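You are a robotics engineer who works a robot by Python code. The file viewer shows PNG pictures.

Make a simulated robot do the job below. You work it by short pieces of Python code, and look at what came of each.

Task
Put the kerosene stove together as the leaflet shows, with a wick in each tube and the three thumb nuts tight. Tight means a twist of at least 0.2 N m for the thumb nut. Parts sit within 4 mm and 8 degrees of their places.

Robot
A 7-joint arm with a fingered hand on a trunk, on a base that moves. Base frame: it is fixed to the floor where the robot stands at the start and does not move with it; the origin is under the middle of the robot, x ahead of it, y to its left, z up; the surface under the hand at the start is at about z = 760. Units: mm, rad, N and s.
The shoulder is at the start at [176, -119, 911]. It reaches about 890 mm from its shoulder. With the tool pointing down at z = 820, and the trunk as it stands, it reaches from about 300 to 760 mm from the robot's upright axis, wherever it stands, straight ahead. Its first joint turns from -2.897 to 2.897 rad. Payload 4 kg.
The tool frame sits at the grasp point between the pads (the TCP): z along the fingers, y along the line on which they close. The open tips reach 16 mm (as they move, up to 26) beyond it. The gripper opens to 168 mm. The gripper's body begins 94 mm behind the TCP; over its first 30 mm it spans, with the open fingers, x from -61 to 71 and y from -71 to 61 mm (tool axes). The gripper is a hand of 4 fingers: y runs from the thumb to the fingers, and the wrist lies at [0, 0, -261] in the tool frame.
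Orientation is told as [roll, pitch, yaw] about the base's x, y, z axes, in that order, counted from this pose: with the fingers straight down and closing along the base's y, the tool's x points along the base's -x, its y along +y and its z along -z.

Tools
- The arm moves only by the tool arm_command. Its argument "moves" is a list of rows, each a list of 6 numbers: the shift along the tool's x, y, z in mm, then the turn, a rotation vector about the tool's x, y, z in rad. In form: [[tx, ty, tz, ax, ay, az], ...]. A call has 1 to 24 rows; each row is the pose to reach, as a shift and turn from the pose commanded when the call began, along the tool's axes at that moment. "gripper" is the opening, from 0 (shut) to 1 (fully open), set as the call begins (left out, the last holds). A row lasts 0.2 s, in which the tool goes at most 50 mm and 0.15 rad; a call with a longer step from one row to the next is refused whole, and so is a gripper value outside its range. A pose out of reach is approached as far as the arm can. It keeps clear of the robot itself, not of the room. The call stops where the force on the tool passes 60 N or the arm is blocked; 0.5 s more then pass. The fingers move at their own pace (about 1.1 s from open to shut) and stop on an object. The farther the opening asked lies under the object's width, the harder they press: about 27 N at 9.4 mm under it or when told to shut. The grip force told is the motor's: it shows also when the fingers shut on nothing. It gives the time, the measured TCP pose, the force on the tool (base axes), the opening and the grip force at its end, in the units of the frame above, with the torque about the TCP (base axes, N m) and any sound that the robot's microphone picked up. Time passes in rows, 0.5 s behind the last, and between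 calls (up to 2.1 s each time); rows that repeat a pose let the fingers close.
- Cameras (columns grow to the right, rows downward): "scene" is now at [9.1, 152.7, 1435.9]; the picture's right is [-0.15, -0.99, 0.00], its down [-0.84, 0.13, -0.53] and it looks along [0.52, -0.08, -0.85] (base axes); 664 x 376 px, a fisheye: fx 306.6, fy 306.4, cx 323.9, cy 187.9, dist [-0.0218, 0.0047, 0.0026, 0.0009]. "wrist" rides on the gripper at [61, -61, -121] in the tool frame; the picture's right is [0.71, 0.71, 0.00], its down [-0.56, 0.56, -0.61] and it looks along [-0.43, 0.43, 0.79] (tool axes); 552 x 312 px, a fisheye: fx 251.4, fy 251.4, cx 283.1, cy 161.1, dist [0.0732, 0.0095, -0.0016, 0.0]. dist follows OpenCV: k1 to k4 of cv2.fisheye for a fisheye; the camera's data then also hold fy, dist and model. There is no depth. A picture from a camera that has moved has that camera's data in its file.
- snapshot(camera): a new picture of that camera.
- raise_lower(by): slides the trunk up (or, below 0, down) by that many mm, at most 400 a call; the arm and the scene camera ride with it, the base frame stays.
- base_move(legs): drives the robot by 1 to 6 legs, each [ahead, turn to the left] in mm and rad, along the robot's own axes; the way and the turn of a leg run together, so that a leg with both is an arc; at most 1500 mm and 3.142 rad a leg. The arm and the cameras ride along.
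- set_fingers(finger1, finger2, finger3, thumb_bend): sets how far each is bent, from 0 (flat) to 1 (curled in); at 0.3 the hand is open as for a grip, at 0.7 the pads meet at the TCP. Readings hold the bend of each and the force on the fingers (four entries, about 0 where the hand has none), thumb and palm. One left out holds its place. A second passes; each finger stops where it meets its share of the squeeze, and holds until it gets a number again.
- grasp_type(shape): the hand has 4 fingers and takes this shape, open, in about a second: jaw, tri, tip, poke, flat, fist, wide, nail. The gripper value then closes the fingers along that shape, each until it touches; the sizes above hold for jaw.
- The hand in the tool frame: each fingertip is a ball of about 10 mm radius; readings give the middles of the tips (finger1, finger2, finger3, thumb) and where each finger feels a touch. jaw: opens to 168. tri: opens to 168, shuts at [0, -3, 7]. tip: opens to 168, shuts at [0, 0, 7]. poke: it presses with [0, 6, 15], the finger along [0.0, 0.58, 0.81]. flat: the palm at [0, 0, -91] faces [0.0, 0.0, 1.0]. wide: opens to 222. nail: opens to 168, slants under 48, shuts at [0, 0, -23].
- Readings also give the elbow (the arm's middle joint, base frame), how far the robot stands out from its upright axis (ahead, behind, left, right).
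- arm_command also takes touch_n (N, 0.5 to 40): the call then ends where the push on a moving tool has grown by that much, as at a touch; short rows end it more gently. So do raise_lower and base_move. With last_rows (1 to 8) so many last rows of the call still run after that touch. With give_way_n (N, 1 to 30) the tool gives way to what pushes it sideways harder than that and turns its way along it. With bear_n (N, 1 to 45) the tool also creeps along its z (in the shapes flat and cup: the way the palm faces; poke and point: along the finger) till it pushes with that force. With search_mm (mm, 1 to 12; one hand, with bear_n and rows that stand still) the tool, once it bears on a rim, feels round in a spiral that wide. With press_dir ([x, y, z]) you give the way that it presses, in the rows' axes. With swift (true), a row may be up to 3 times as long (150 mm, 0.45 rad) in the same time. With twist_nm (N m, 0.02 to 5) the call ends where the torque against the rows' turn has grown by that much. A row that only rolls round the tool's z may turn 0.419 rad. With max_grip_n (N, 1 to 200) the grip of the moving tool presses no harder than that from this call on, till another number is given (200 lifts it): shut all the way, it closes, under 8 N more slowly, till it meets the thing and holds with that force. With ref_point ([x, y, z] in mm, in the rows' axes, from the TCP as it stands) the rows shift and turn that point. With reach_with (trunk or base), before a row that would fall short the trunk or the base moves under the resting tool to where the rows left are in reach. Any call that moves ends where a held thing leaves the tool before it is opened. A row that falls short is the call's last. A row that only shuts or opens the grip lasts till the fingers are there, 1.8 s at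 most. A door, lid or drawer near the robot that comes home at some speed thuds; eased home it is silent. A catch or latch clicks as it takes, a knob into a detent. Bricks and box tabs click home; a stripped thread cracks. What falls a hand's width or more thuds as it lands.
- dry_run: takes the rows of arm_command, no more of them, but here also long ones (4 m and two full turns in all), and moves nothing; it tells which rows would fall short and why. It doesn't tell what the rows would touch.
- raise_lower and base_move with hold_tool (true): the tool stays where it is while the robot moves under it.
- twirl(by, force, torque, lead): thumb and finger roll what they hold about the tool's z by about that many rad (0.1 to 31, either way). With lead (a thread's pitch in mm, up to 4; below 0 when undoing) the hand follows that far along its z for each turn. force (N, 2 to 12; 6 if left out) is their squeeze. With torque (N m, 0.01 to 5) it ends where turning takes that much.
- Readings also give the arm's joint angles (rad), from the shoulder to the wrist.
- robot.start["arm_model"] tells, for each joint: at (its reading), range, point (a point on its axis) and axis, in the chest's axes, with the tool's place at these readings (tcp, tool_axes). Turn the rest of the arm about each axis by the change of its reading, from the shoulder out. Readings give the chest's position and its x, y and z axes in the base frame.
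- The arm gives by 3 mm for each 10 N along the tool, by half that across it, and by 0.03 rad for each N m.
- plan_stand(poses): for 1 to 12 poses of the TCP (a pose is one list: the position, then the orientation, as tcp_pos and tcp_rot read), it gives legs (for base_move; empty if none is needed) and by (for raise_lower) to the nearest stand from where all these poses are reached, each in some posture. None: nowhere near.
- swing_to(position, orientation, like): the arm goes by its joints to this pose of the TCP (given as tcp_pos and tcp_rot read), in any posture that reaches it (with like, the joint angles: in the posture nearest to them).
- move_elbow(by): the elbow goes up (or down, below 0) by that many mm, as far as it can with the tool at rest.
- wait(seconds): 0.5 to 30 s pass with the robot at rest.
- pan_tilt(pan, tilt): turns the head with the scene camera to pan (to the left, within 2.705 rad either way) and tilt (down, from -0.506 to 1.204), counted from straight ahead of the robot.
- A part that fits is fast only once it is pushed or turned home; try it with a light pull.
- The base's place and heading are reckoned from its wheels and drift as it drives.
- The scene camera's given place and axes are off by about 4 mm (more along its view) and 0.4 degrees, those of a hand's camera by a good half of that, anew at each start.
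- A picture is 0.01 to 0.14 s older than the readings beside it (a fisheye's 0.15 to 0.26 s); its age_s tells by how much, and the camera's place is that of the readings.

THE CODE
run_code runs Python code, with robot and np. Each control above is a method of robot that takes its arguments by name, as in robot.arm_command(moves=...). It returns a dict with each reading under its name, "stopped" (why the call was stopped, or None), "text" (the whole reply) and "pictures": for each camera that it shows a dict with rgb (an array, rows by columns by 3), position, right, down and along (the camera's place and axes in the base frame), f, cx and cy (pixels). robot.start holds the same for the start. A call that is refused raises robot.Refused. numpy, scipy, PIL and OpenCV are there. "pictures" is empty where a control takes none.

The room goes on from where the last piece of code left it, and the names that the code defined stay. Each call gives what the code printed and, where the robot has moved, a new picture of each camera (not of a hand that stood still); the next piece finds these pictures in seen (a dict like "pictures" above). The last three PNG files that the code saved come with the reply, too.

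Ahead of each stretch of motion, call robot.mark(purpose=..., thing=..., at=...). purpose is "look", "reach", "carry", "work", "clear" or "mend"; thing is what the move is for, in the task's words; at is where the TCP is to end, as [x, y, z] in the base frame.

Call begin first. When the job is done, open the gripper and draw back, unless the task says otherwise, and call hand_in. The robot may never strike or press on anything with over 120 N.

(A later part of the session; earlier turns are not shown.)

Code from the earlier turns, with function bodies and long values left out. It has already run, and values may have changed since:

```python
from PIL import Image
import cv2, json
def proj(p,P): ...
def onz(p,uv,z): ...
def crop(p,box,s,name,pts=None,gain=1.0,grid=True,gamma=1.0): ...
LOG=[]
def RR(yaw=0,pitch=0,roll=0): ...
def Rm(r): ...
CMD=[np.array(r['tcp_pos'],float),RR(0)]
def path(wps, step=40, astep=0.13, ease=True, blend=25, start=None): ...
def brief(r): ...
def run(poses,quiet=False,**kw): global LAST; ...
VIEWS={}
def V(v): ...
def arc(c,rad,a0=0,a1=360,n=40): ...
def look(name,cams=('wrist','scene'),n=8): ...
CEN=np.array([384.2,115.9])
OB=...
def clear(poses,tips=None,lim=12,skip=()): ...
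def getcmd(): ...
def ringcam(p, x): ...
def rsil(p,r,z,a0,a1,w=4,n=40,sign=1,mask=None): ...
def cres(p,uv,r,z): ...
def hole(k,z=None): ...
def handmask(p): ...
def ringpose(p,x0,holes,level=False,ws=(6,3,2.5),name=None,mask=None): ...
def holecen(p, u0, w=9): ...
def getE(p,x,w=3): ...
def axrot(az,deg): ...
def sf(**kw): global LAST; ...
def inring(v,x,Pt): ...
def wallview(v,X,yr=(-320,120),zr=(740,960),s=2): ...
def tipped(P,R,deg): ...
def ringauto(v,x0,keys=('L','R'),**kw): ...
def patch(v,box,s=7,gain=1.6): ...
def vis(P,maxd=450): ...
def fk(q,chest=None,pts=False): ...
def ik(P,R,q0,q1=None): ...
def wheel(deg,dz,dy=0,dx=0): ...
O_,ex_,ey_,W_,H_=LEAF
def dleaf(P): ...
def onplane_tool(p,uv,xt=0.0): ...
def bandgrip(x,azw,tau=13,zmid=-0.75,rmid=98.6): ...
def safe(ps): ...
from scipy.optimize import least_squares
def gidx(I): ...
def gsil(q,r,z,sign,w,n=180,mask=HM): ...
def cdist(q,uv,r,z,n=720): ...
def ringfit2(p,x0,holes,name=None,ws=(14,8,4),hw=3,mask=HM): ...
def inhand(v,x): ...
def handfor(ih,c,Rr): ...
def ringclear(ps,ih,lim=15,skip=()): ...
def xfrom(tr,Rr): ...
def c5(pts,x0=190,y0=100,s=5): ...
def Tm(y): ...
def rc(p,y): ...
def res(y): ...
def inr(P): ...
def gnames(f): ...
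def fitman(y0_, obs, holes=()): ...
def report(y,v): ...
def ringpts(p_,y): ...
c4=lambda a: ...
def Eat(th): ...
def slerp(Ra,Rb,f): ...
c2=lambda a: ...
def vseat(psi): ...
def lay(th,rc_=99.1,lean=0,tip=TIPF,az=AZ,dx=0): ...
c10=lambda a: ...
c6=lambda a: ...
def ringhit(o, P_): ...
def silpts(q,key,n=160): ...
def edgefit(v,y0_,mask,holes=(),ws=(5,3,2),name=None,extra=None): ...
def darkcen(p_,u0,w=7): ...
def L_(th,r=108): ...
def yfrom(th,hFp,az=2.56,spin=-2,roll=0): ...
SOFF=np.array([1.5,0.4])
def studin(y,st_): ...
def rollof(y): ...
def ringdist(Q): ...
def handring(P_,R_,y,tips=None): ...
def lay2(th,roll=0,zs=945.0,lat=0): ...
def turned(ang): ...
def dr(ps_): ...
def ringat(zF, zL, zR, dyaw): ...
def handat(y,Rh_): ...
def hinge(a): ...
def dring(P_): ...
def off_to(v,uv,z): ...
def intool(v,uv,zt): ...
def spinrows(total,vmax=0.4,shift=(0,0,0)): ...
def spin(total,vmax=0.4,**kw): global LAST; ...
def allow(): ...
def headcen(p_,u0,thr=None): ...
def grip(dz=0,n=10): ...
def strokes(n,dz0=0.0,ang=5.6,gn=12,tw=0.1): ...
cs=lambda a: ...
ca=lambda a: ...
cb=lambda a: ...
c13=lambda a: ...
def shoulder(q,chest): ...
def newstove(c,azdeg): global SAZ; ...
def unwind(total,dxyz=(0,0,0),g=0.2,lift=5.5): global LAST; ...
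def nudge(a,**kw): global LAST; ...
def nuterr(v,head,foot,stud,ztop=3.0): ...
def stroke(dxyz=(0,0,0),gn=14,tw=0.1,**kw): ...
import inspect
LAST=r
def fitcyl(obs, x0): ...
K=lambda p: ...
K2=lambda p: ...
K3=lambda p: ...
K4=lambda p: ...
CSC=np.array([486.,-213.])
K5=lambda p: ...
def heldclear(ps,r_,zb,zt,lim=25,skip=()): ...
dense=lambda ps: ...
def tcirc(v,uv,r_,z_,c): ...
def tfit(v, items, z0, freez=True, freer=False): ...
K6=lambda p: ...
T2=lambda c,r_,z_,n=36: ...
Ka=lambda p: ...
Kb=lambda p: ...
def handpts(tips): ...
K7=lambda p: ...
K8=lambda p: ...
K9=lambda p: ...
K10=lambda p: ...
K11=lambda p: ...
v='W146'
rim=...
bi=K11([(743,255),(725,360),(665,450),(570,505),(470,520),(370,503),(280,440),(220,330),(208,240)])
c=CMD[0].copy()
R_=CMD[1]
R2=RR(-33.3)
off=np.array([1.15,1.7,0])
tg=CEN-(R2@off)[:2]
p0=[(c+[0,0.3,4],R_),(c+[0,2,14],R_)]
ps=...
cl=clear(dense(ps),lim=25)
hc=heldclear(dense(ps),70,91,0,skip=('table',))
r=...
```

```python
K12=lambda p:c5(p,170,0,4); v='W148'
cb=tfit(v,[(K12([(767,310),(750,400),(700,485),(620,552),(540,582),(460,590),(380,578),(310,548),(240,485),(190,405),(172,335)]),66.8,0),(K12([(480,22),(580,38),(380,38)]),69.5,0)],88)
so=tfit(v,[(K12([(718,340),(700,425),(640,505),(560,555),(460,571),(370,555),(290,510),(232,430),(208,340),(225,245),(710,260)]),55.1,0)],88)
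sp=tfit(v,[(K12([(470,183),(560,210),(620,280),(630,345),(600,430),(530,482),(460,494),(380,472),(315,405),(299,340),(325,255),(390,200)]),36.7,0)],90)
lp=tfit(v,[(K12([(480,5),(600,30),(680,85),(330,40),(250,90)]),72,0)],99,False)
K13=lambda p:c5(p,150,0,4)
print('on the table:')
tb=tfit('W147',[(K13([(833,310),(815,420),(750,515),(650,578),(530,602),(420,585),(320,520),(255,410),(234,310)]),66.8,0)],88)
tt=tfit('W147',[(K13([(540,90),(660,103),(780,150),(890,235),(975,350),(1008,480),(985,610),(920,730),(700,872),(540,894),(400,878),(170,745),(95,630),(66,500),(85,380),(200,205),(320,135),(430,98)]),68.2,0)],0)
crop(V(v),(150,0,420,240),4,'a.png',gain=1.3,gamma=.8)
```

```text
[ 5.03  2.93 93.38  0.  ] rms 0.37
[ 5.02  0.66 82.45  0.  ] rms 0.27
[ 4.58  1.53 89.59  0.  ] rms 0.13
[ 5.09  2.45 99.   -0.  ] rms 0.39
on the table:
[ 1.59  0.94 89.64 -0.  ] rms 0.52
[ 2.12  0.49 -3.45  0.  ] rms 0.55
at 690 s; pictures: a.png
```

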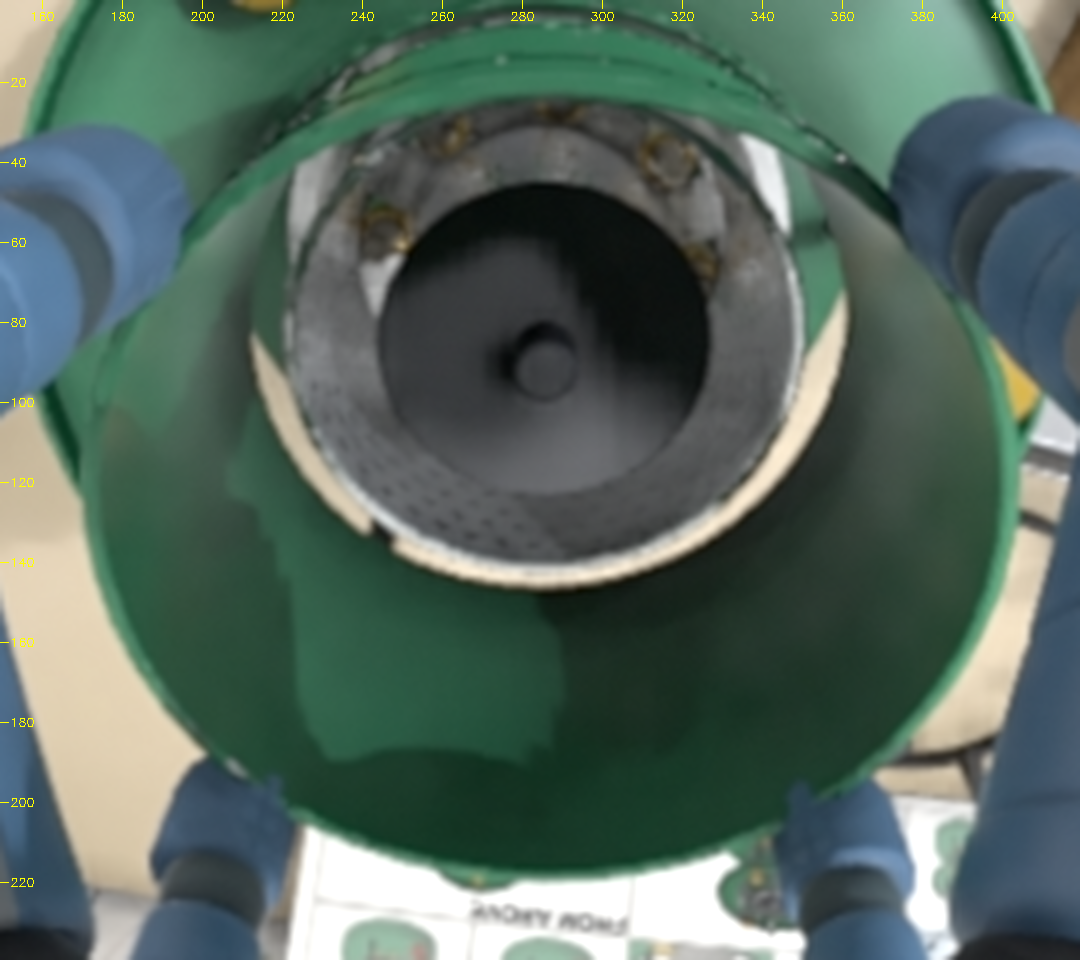

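```python
t2=tfit('W148',[(K13([(540,88),(660,100),(780,145),(890,228),(975,345),(1010,480),(988,610),(925,725),(700,858),(545,878),(400,860),(180,720),(108,600),(86,490),(105,370),(210,205),(330,130),(430,97)]),68.2,0)],0)
print(LAST['fingertips'],LAST['touch'])
print('kinematic axis in tool',Rm(LAST).T@np.r_[CEN-LAST['tcp_pos'][:2],-95])
print('world err',Rm(LAST)@np.r_[(sp[:2]+lp[:2])/2-cb[:2],0])
```

```text
[3.12 1.72 0.25 0.  ] rms 1.11
[[79.4, 0.5, 6.8], [-0.5, 79.4, 7.1], [-73.8, 0.3, 6.4], [0.7, -73.0, 6.9]] [[71.6, 1.3, 4.9], [1.4, 72.7, 6.1], [-66.8, 1.0, 6.1], [0.6, -67.6, 6.2]]
kinematic axis in tool [ 2.99  2.55 94.99]
world err [-0.35 -0.89  0.  ]
at 690 s; pictures: none, as the robot has not moved
```

```python
R_=R2; tg=np.array([363.6,96.4])
ps=path([(np.r_[tg,1028],R_),(np.r_[tg,1016],R_)],step=4,blend=0,ease=False)
ps+=path([(np.r_[tg+[0,0.3],975],R_),(np.r_[tg+[0,0.3],950],R_)],step=5,blend=0,ease=False,start=ps[-1])
print(len(ps))
robot.mark(purpose="carry",thing="casing",at=[363.6,96.7,954.5])
r=run(ps,touch_n=4); look('149')
crop(V('W149'),(150,0,420,240),4,'a.png',gain=1.3,gamma=.8)
crop(V('S149'),(265,85,365,205),8,'b.png',gain=1.6,gamma=.8)
```

```text
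20
t=694.4 stop=stopped in row 20: the force on the tool changed by as much as was asked; the commanded pose now lies on the row's line, as far along as the tool got pos=[364.6, 96.0, 956.9] rot=[ -0.1   0.2 -33.1] F=[-0.8, 0.2, -1.3] T=[-0.03, 0.01, 0.02] w=134.9 gf=14.0 ff=[13.3, 14.1, 8.3, 0.0, 10.7, 0.0] | touch=[[72.1, 1.6, 4.9], [0.8, 72.7, 6.0], [-68.1, 0.7, 5.5], [0.8, -66.6, 5.7]] | joints allow a turn about the tool's z of=[3.84, -2.443] | stops so far=1, the hardest at 73 N | stopped in row 20=the force on the tool changed by as much as was asked; the commanded pose now lies on the row's line, as far along as the tool got
   cmd-meas [0. 0. 0.] q [0.244, -0.7, -0.056, 1.927, -0.005, 1.274, -0.531] elbow [109.3, -28.6, 1270.8] chest z 1005.2
149 cmd [364.6  96.  956.9] read [364.6  96.  956.9] cam [362.96  95.05 958.02] [ -0.24   0.22 -33.15]
at 694 s; pictures: scene, wrist, a.png, b.png
```

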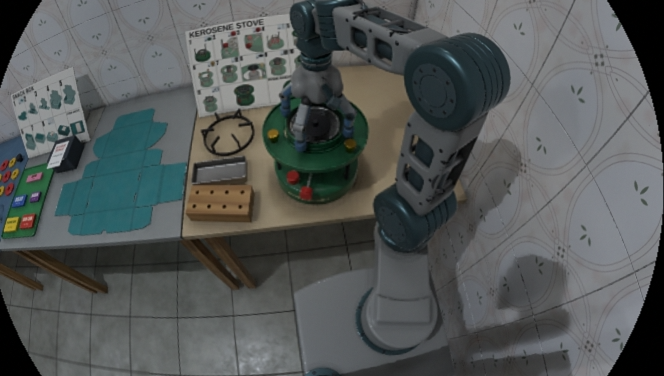

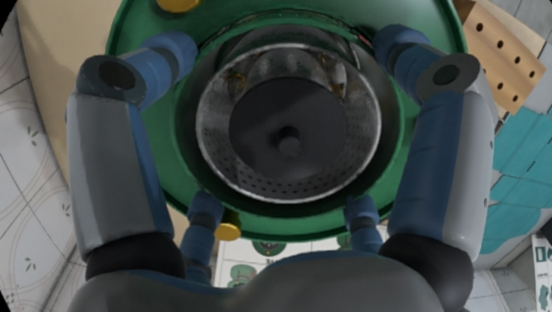

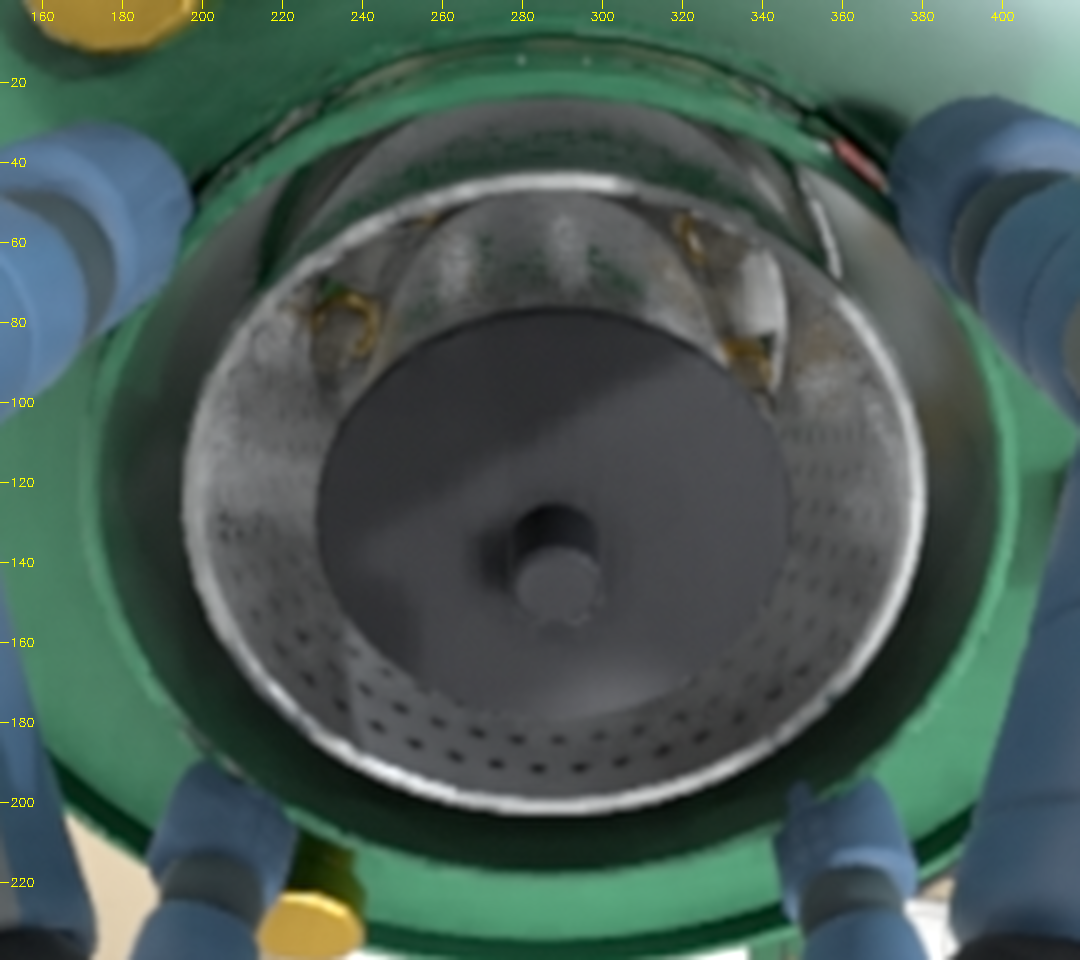

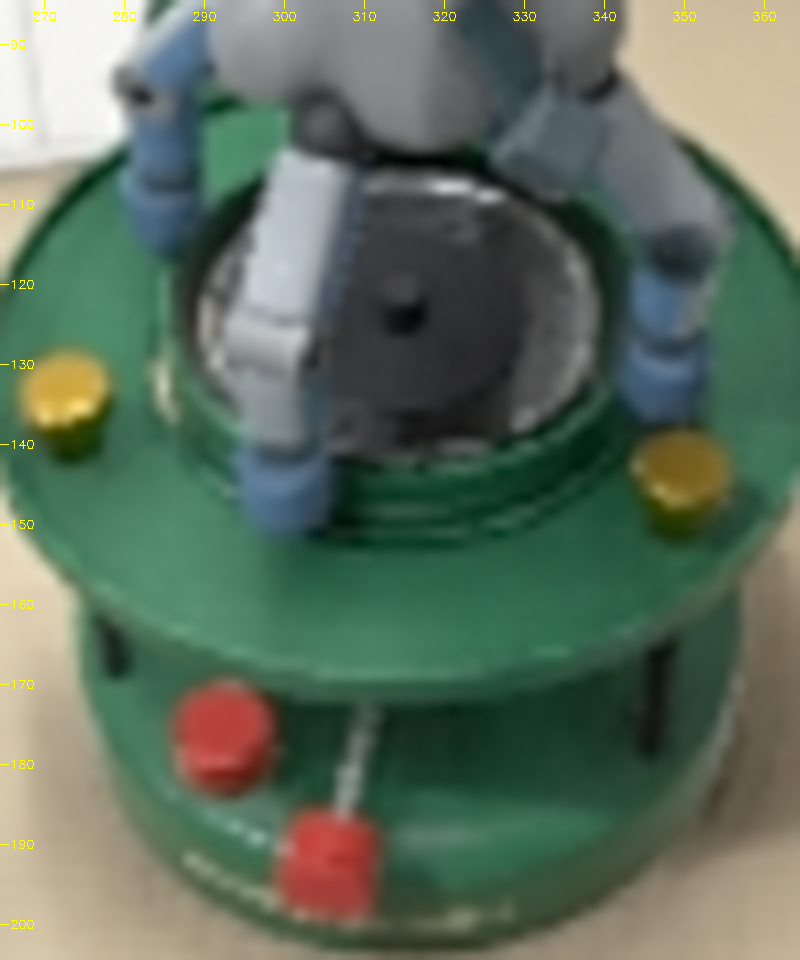

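```python
r=robot.arm_command(moves=[[0]*6]*6,bear_n=5); LAST=r; LOG.append(r['text']); brief(r)
CMD[1]=R_; CMD[0]=getcmd(); print(CMD[0],r['fingertips']); look('150')
crop(V('W150'),(150,0,420,240),4,'a.png',gain=1.3,gamma=.8)
```

```text
t=696.2 stop=None pos=[364.5, 96.4, 955.7] rot=[ -0.2  -0.2 -33.1] F=[-1.3, 0.2, 3.1] T=[-0.16, -0.1, -0.04] w=134.9 gf=14.0 ff=[13.5, 13.9, 7.6, 0.1, 10.3, 0.0] | mean force=[-0.68, 0.56, 2.47] | touch=[[71.6, 0.7, 4.8], [1.2, 72.8, 4.3], [-68.1, 1.4, 5.0], [0.8, -66.3, 6.3]] | joints allow a turn about the tool's z of=[3.84, -2.443] | stops so far=1, the hardest at 73 N
[364.32  95.1  954.95] [[78.0, -0.5, 7.4], [-0.5, 79.4, 7.1], [-73.8, 0.3, 6.4], [0.7, -73.0, 6.9]]
150 cmd [364.32  95.1  954.95] read [364.5  96.4 955.7] cam [362.77  95.22 957.41] [ -0.17  -0.08 -33.15]
at 696 s; pictures: scene, wrist, a.png
```

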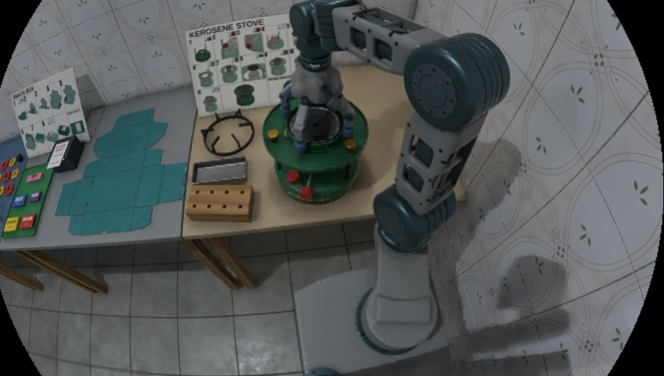

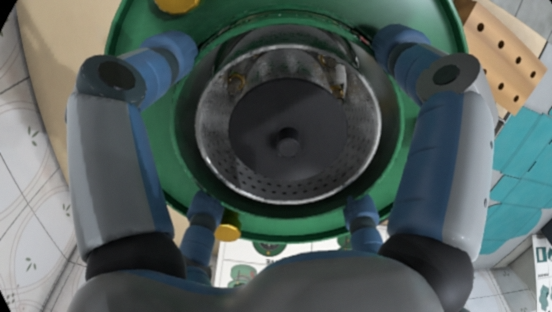

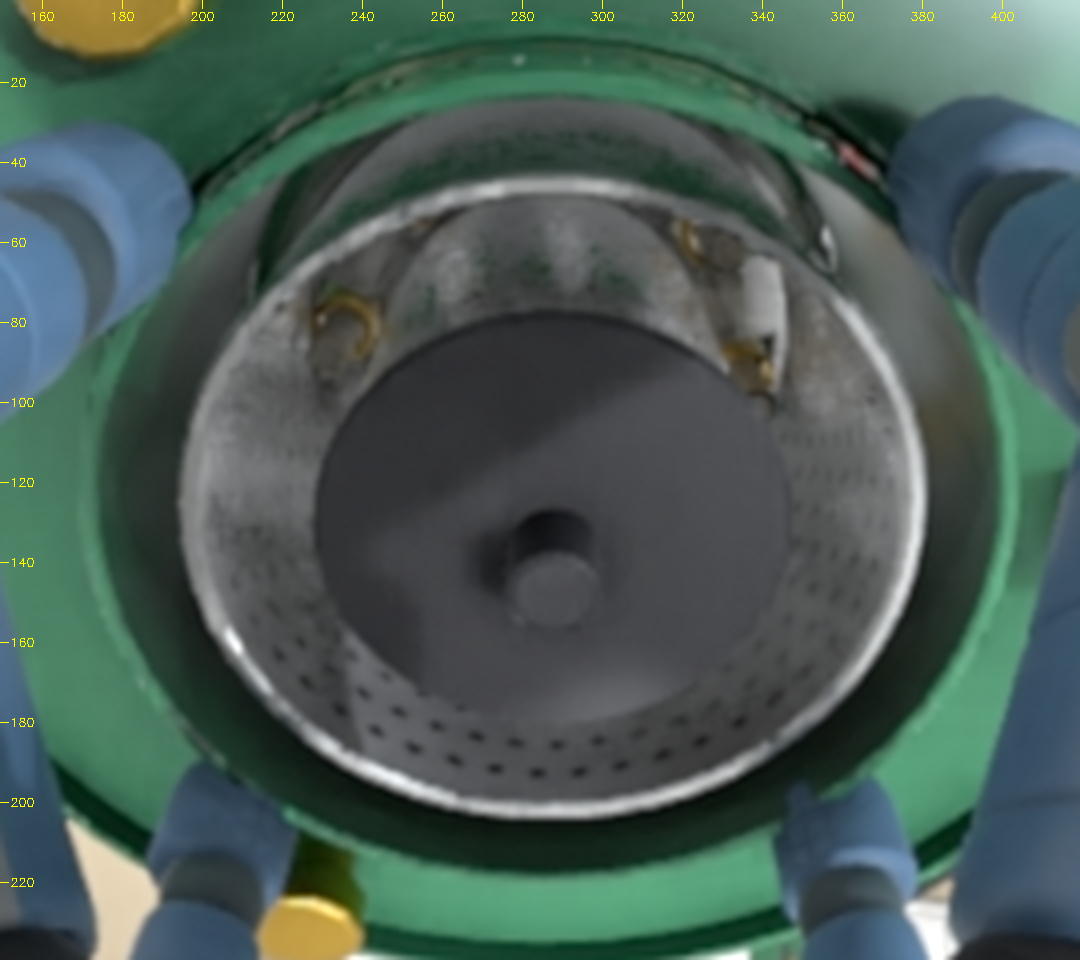

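```python
crop(V('S146'),(195,100,265,165),14,'a.png',gain=1.4,gamma=.8)
crop(V('W130'),(235,0,500,125),4,'b.png',gain=1.6,gamma=.8)
crop(V('W131'),(70,30,190,160),8,'c.png',gain=1.3,gamma=.8)
sc=[]
for k,p in VIEWS.items():
    if k[0]!='W': continue
    P_=np.array([540,355,775.]); uv=proj(p,P_); d=P_-p['position']
    if 20<uv[0]<530 and 0<uv[1]<290: sc.append((round(np.linalg.norm(d)),k,np.round(uv).tolist(),round(np.degrees(np.arctan2(-d[2],np.hypot(*d[:2]))))))
print(sorted(sc)[:24])
```

```text
[(336, 'W110', [365.0, 280.0], 24), (345, 'W109', [359.0, 260.0], 28), (378, 'W37', [117.0, 180.0], 36), (400, 'W114', [110.0, 54.0], 52), (400, 'W121', [455.0, 95.0], 49), (401, 'W36', [128.0, 168.0], 40), (405, 'W40', [255.0, 228.0], 37), (409, 'W120', [133.0, 122.0], 48), (415, 'W118', [138.0, 128.0], 47), (424, 'W132', [119.0, 104.0], 48), (427, 'W116', [161.0, 148.0], 47), (435, 'W136', [494.0, 106.0], 41), (435, 'W41', [257.0, 208.0], 41), (438, 'W119', [214.0, 186.0], 44), (440, 'W113', [182.0, 165.0], 46), (441, 'W117', [228.0, 190.0], 44), (442, 'W131', [128.0, 97.0], 50), (446, 'W115', [235.0, 190.0], 44), (447, 'W112', [184.0, 160.0], 47), (450, 'W13', [309.0, 263.0], 24), (451, 'W11', [309.0, 261.0], 25), (451, 'W12', [308.0, 261.0], 25), (451, 'W16', [307.0, 255.0], 26), (453, 'W111', [183.0, 152.0], 48)]
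at 696 s; pictures: a.png, b.png, c.png
```

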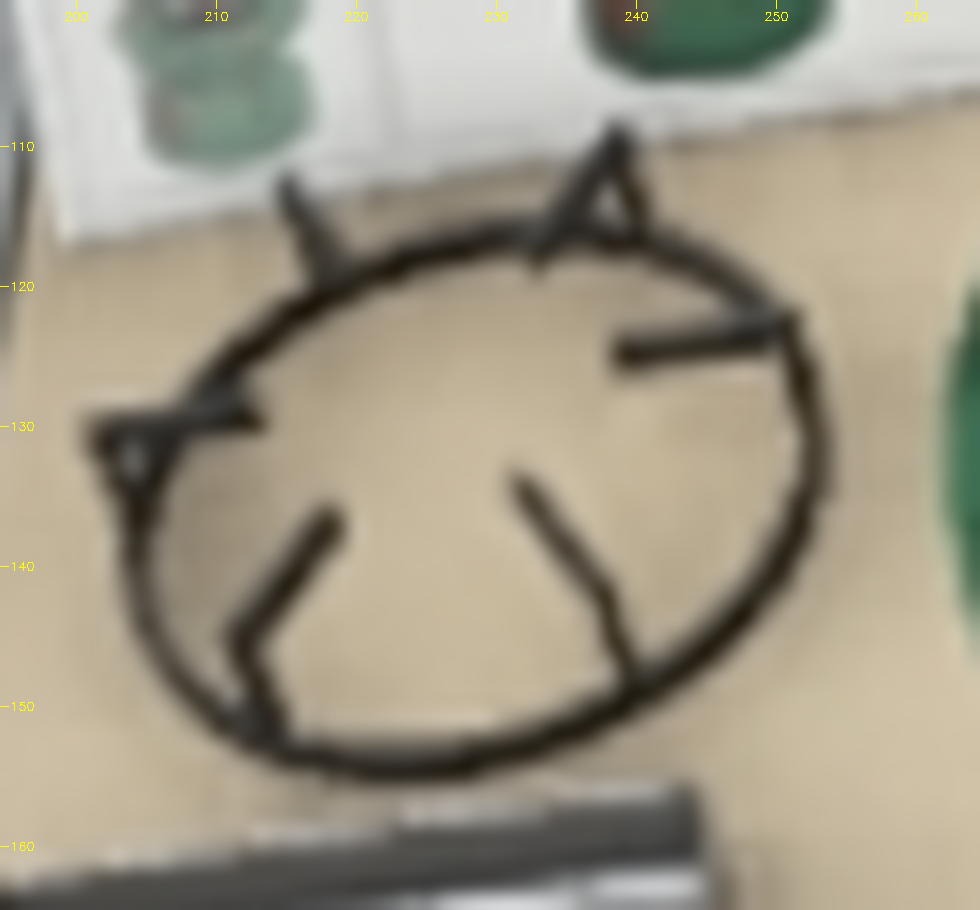

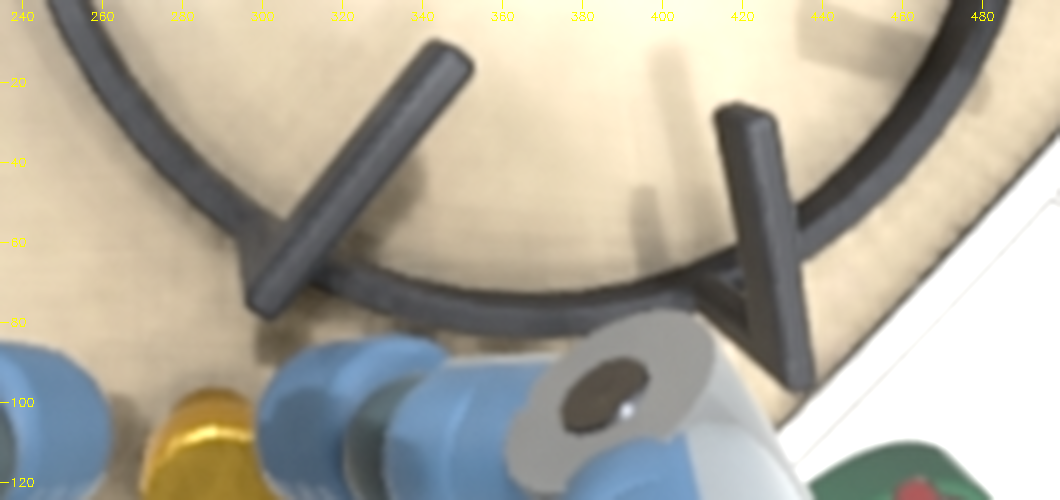

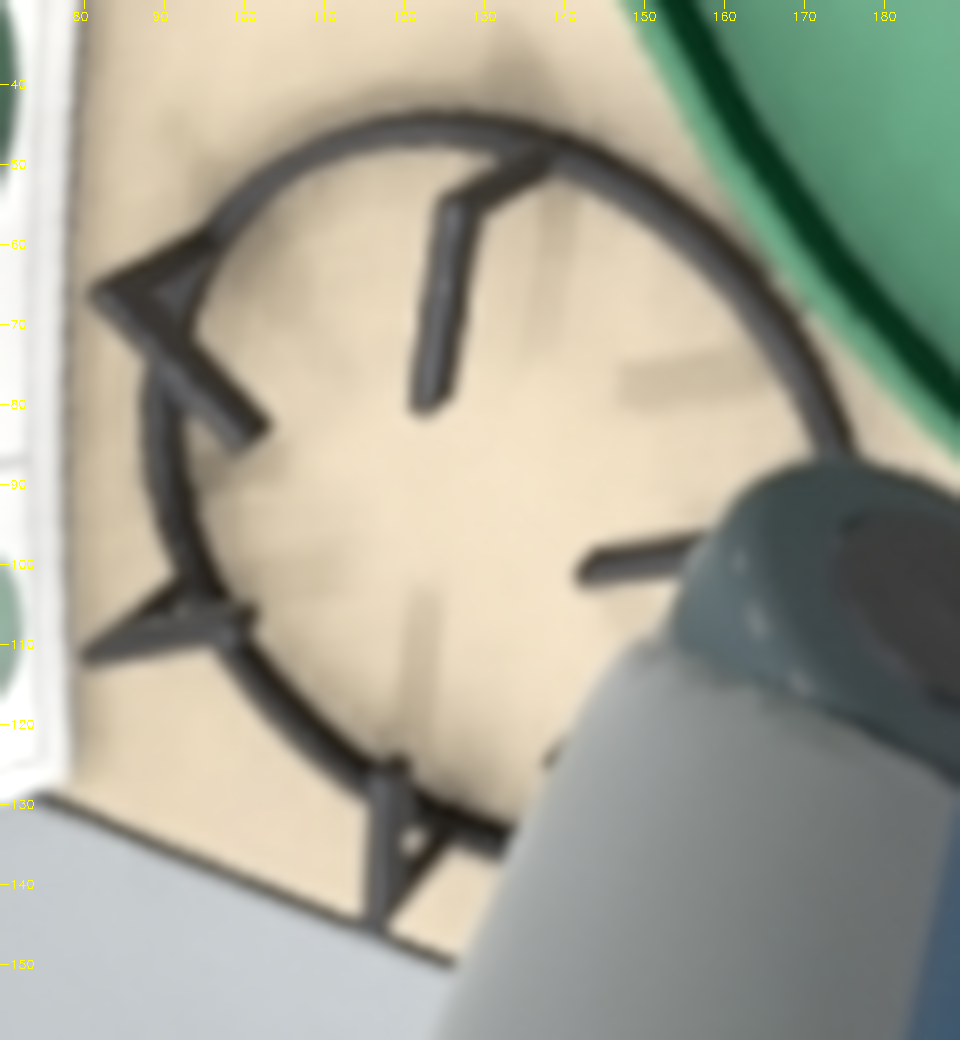

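```python
PS={'S146':(lambda p:c5(p,195,100,14)-SOFF,[(430,255),(540,235),(700,258),(815,420),(812,500),(760,600),(690,660),(550,733),(400,765),(200,695),(140,590),(135,520),(260,335)],{-90:((790,322),(615,357)),-30:((620,130),(535,265)),30:((285,182),None),90:((92,432),(262,413)),150:((238,645),(335,517)),210:((605,600),(517,478))}),
'W131':(lambda p:c5(p,70,30,8),[(300,160),(430,128),(640,190),(740,270),(810,380),(165,430),(175,520),(260,700),(330,765),(490,840)],{-90:((455,208),(428,408)),-30:((100,295),(255,438)),30:((88,658),(243,622)),90:((375,925),(388,765)),210:(None,(580,573))}),
'W130':(lambda p:c5(p,235,0,4),[(70,10),(130,115),(210,205),(400,295),(520,315),(620,305),(860,200),(930,110),(975,20)],{-90:((265,303),(452,52)),-30:((797,378),(745,113))})}
def fitps(keys,x0=(540,355,78,793,80,38,0),z0=763.5):
    def f(x):
        o=[]
        for v in keys:
            Kf,ring,pr=PS[v]; p=V(v); uv=Kf(ring)
            C=proj(p,arc([x[0],x[1],z0],x[2],0,360,720)); d=np.linalg.norm(uv[:,None]-C[None,:-1],axis=2); j=d.argmin(1); t=C[j+1]-C[j]; t/=np.linalg.norm(t,axis=1,keepdims=True); e=uv-C[j]; o.append(e[:,0]*t[:,1]-e[:,1]*t[:,0])
            for a,(co,ie) in pr.items():
                u=np.array([np.cos(np.radians(a+x[6])),np.sin(np.radians(a+x[6]))])
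                for q,rr in ((co,x[4]),(ie,x[5])):
                    if q is not None: o.append(proj(p,np.r_[x[:2]+u*rr,x[3]]).ravel()-Kf([q])[0])
        return np.concatenate(o)
    s=least_squares(f,np.array(x0,float),loss='soft_l1',f_scale=.5); print(keys,s.x.round(1),'rms',np.sqrt((s.fun**2).mean()).round(2)); return s.x
for k in PS: fitps([k])
PSX=fitps(list(PS))
# leaflet: view from above and the finished stove
sc=[]
for k,p in VIEWS.items():
    if k[0]!='W': continue
    P_=np.array([675,120,790.]); uv=proj(p,P_); d=P_-p['position']
    if 20<uv[0]<530 and 0<uv[1]<290: sc.append((round(np.linalg.norm(d)),k,np.round(uv).tolist()))
print(sorted(sc)[:24])
```

```text
['S146'] [541.6 356.8  80.4 798.5  81.1  40.6   0.4] rms 0.31
['W131'] [536.4 357.3  81.4 799.8  81.5  40.7   1.1] rms 0.56
['W130'] [537.8 357.9  84.3 799.1  86.5  43.6   0.7] rms 1.02
['S146', 'W131', 'W130'] [537.8 356.1  82.5 801.3  83.1  41.4   0.7] rms 1.19
[(151, 'W82', [442.0, 80.0]), (163, 'W110', [165.0, 148.0]), (174, 'W81', [426.0, 63.0]), (185, 'W109', [175.0, 122.0]), (228, 'W87', [505.0, 9.0]), (293, 'W130', [314.0, 257.0]), (321, 'W19', [282.0, 254.0]), (338, 'W119', [136.0, 25.0]), (344, 'W117', [135.0, 41.0]), (352, 'W115', [137.0, 48.0]), (352, 'W40', [90.0, 131.0]), (357, 'W95', [518.0, 108.0]), (357, 'W96', [518.0, 108.0]), (357, 'W97', [518.0, 108.0]), (383, 'W41', [109.0, 115.0]), (383, 'W5', [320.0, 278.0]), (384, 'W123', [122.0, 105.0]), (395, 'W121', [298.0, 189.0]), (401, 'W122', [130.0, 100.0]), (401, 'W44', [110.0, 46.0]), (415, 'W39', [122.0, 100.0]), (426, 'W3', [306.0, 225.0]), (426, 'W4', [307.0, 225.0]), (430, 'W38', [127.0, 98.0])]
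at 696 s; pictures: none, as the robot has not moved
```

```python
def rectify(v,a0,a1,b0,b1,s=6):
    p=V(v); A,B=np.meshgrid(np.arange(a0,a1,1/s),np.arange(b0,b1,1/s)); P_=O_+A[...,None]*ex_+B[...,None]*ey_
    uv=proj(p,P_.reshape(-1,3)).reshape(A.shape+(2,)).astype(np.float32); img=p['f32'] if 'f32' in p else p['rgb'].astype(np.float32)
    im=cv2.remap(img,uv[...,0],uv[...,1],cv2.INTER_CUBIC); return np.clip(255*(np.clip(im*1.3,0,255)/255)**.7,0,255).astype(np.uint8)
print(O_,ex_,ey_,W_,H_)
q=np.array([675,120,790.])-O_; a,b=q@ex_,q@ey_; print(a,b)
ims=[rectify(v,a-55,a+55,b-50,b+55,4)[::-1] for v in ('W82','W110','W109','W81')]
Image.fromarray(np.vstack([np.hstack(ims[:2]),np.hstack(ims[2:])])).save('a.png')
```

```text
[ 778.89  462.84 1028.73] [ 0.03 -1.   -0.  ] [-0.48 -0.01 -0.88] 415.38284670423633 296.1412056650873
340.2380109172452 263.326224250425
at 696 s; pictures: a.png
```

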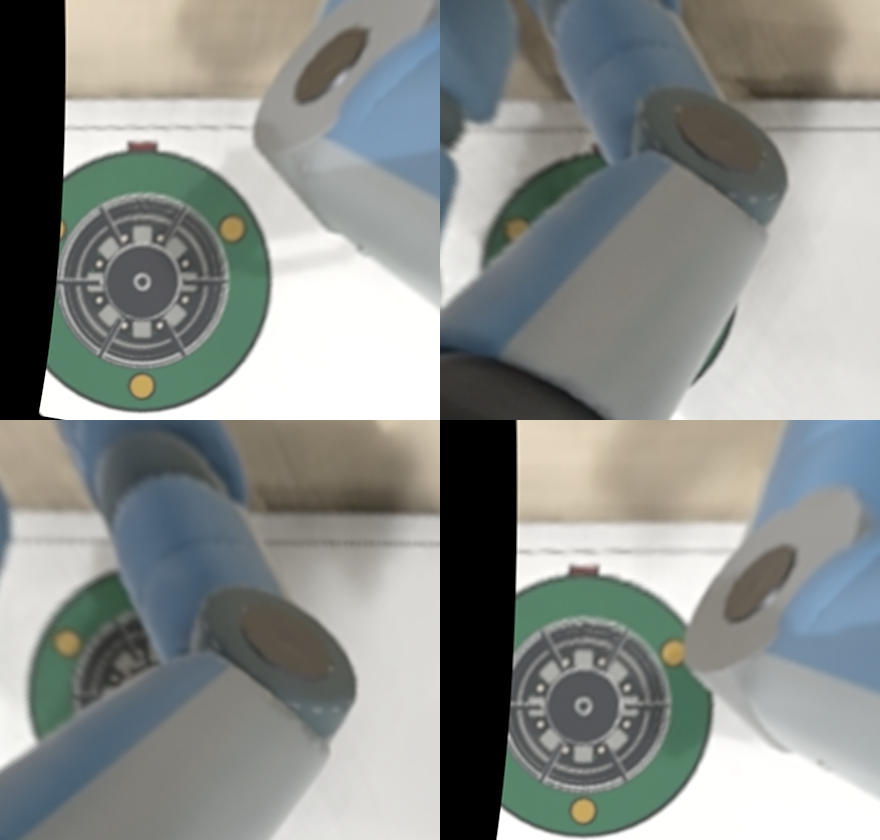

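```python
seenw=set()
for t in LOG:
    if 'shape: wide' in t:
        s=' | '.join(l for l in t.split('\n') if l.startswith(('gripper_width','fingertips','bend','finger forces')))
        if s not in seenw: seenw.add(s); print(s)
p=V('S146'); crop(p,(180,140,265,230),10,'a.png',gain=1.3,gamma=.8)
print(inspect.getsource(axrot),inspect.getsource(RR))
c=CMD[0].copy()
for lean in (0,5,8,11):
    Rg=axrot(90.7,-lean)@RR(0.7); 
    ps=path([(c+[0,0,60],CMD[1]),([520,330,1000],Rg),([538,357,900],Rg),([538,357,800],Rg)],step=45)
    print(lean,Rg[:,2].round(2),dr(ps))
```

```text
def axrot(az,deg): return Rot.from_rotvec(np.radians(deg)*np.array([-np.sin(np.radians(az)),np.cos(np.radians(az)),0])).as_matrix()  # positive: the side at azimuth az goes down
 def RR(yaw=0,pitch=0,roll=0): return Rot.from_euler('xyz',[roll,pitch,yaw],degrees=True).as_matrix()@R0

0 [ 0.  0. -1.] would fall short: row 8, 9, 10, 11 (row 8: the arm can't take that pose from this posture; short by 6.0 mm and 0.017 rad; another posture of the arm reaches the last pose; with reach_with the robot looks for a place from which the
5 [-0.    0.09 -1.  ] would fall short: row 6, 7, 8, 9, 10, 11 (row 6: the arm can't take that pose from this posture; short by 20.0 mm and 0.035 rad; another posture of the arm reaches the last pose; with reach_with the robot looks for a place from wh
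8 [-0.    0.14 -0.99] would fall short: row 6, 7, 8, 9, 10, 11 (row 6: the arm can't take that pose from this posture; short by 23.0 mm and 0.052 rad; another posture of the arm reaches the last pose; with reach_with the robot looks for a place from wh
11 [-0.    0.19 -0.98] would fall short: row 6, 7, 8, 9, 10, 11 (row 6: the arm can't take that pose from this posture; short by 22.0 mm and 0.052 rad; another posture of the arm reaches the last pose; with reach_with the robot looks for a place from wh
at 696 s; pictures: scene, wrist, a.png
```

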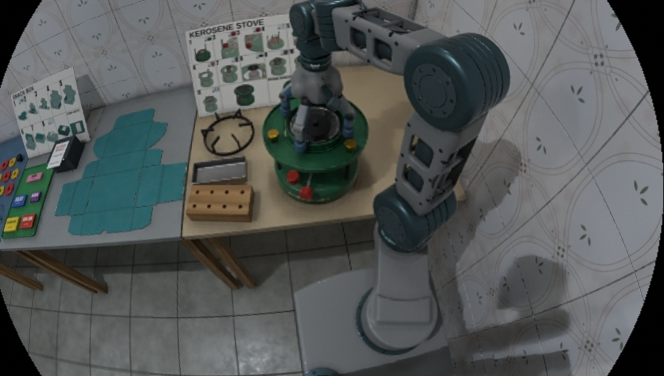

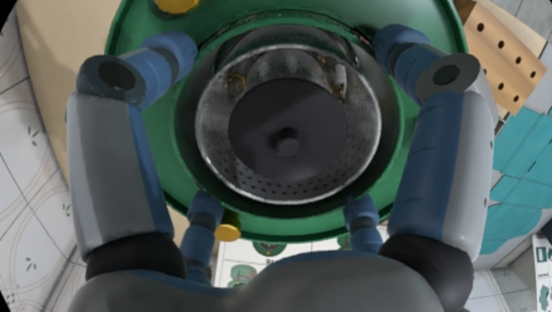

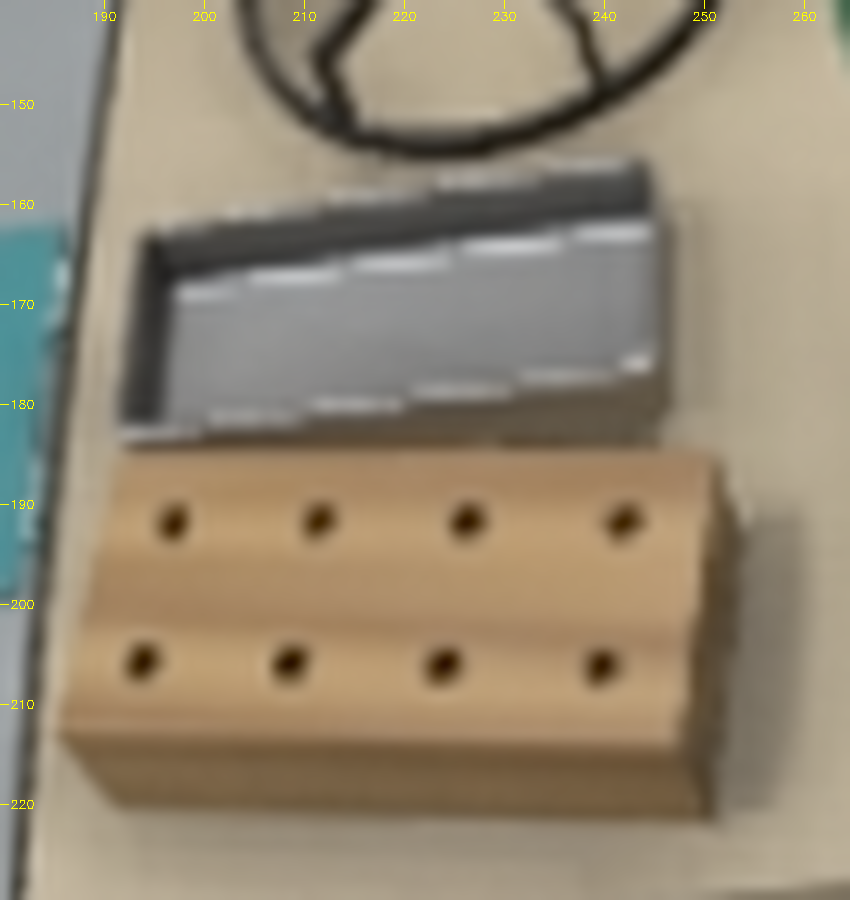

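```python
fl=onz(p,np.array([(197,169),(244,162.5)])-SOFF,762.5); print('floor',fl.round())
for z in (785,790,795): print(z,onz(p,np.array([(194,162.5),(244,155.5),(192,183),(244,176)])-SOFF,z).round()[:,:2].tolist())
for lean in (0,4,6,9):
    Rg=axrot(0.7,-lean)@RR(0.7)
    ps=path([(c+[0,0,60],CMD[1]),([500,320,985],Rg),([538,357,890],Rg),([538,357,800],Rg)],step=45)
    print(lean,Rg[:,2].round(2),dr(ps))
print(robot.plan_stand(poses=[[538,357,800,0,0,0.01],[538,357,900,0,0,0.01],[363,100,970,0,0,-0.32]])['text'][:300])
```

```text
floor [[421. 450. 762.]
 [421. 304. 762.]]
785 [[429.0, 453.0], [429.0, 299.0], [357.0, 452.0], [357.0, 299.0]]
790 [[425.0, 451.0], [425.0, 298.0], [353.0, 449.0], [354.0, 298.0]]
795 [[421.0, 448.0], [421.0, 297.0], [350.0, 447.0], [350.0, 297.0]]
0 [ 0.  0. -1.] every row is in reach
4 [ 0.07  0.   -1.  ] every row is in reach
6 [ 0.1   0.   -0.99] would fall short: row 12, 13 (row 12: joint 4 at its end (1 is at the shoulder); short by 4.0 mm and 0.0 rad; another posture of the arm reaches the last pose; with reach_with the robot looks for a place from which the rows are in
9 [ 0.16  0.   -0.99] every row is in reach
legs: [[0.0, 1.107], [167.7, 0.0], [0.0, -1.107]]
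by: 0.0
at 696 s; pictures: scene, wrist
```

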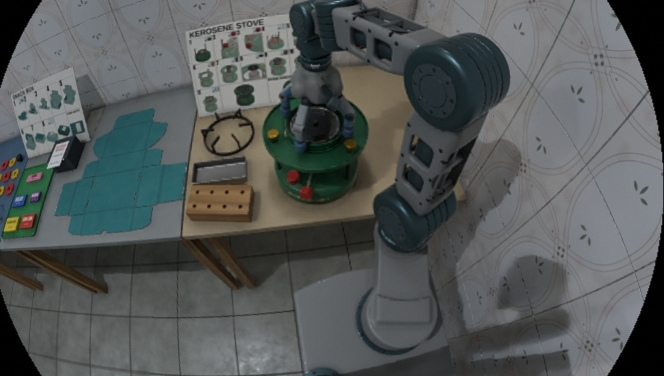

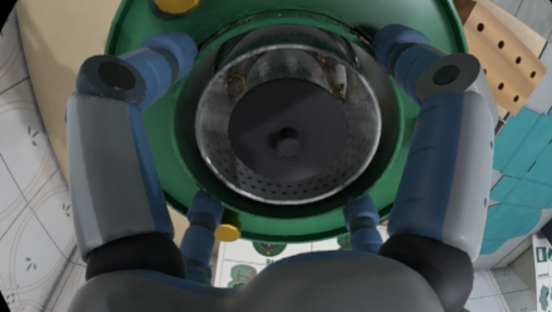

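```python
c=CMD[0].copy(); c[2]=955.8; R_=CMD[1]
p0=[(c,R_),(c+[0,0,5],R_),(c+[0,0,22],R_),(c+[0,0,48],R_),(c+[0,0,60],R_)]
assert safe(p0)
robot.mark(purpose="clear",thing="casing",at=list(map(float,p0[-1][0])))
r=run(p0,gripper=0.885,max_grip_n=200)
assert not r['stopped']
robot.mark(purpose="reach",thing="pan support",at=[538,357,835])
r=robot.grasp_type(shape='wide'); LAST=r; LOG.append(r['text']); brief(r); print(r['fingertips'],r['bend'])
look('151')
crop(V('W151'),(190,0,380,170),5,'a.png',gain=1.5,gamma=.7)
crop(V('S151'),(255,85,375,210),8,'b.png',gain=1.5,gamma=0.85)
```

```text
t=698.6 stop=None pos=[364.7, 94.2, 1016.7] rot=[ -0.2  -0.2 -33.1] F=[0.7, -0.5, -0.3] T=[0.03, -0.01, 0.0] w=147.7 gf=0.1 ff=[0.1, 0.0, 0.0, 0.0, 0.0, 0.0] | joints allow a turn about the tool's z of=[3.84, -3.665] | stops so far=1, the hardest at 73 N
   cmd-meas [-0.38  0.9  -0.9 ] q [0.218, -0.674, -0.086, 1.754, 0.03, 1.475, -0.567] elbow [102.8, -28.4, 1266.4] chest z 1005.3
t=699.5 stop=None pos=[364.6, 93.9, 1016.3] rot=[ -0.2  -0.2 -33.1] F=[0.5, -0.4, 0.3] T=[0.02, -0.01, 0.0] w=221.4 gf=0.2 ff=[0.0, 0.1, 0.1, 0.1, 0.1, 0.0] | stops so far=1, the hardest at 73 N
[[120.5, 0.4, -10.1], [-0.6, 120.5, -10.9], [-120.0, 0.9, -11.1], [-0.1, -121.4, -10.9]] [0.08, 0.08, 0.08, 0.05]
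151 cmd [ 364.32   95.1  1015.8 ] read [ 364.6   93.9 1016.3] cam [ 363.84   92.17 1015.84] [ -0.24   0.01 -33.17]
at 700 s; pictures: scene, wrist, a.png, b.png
```

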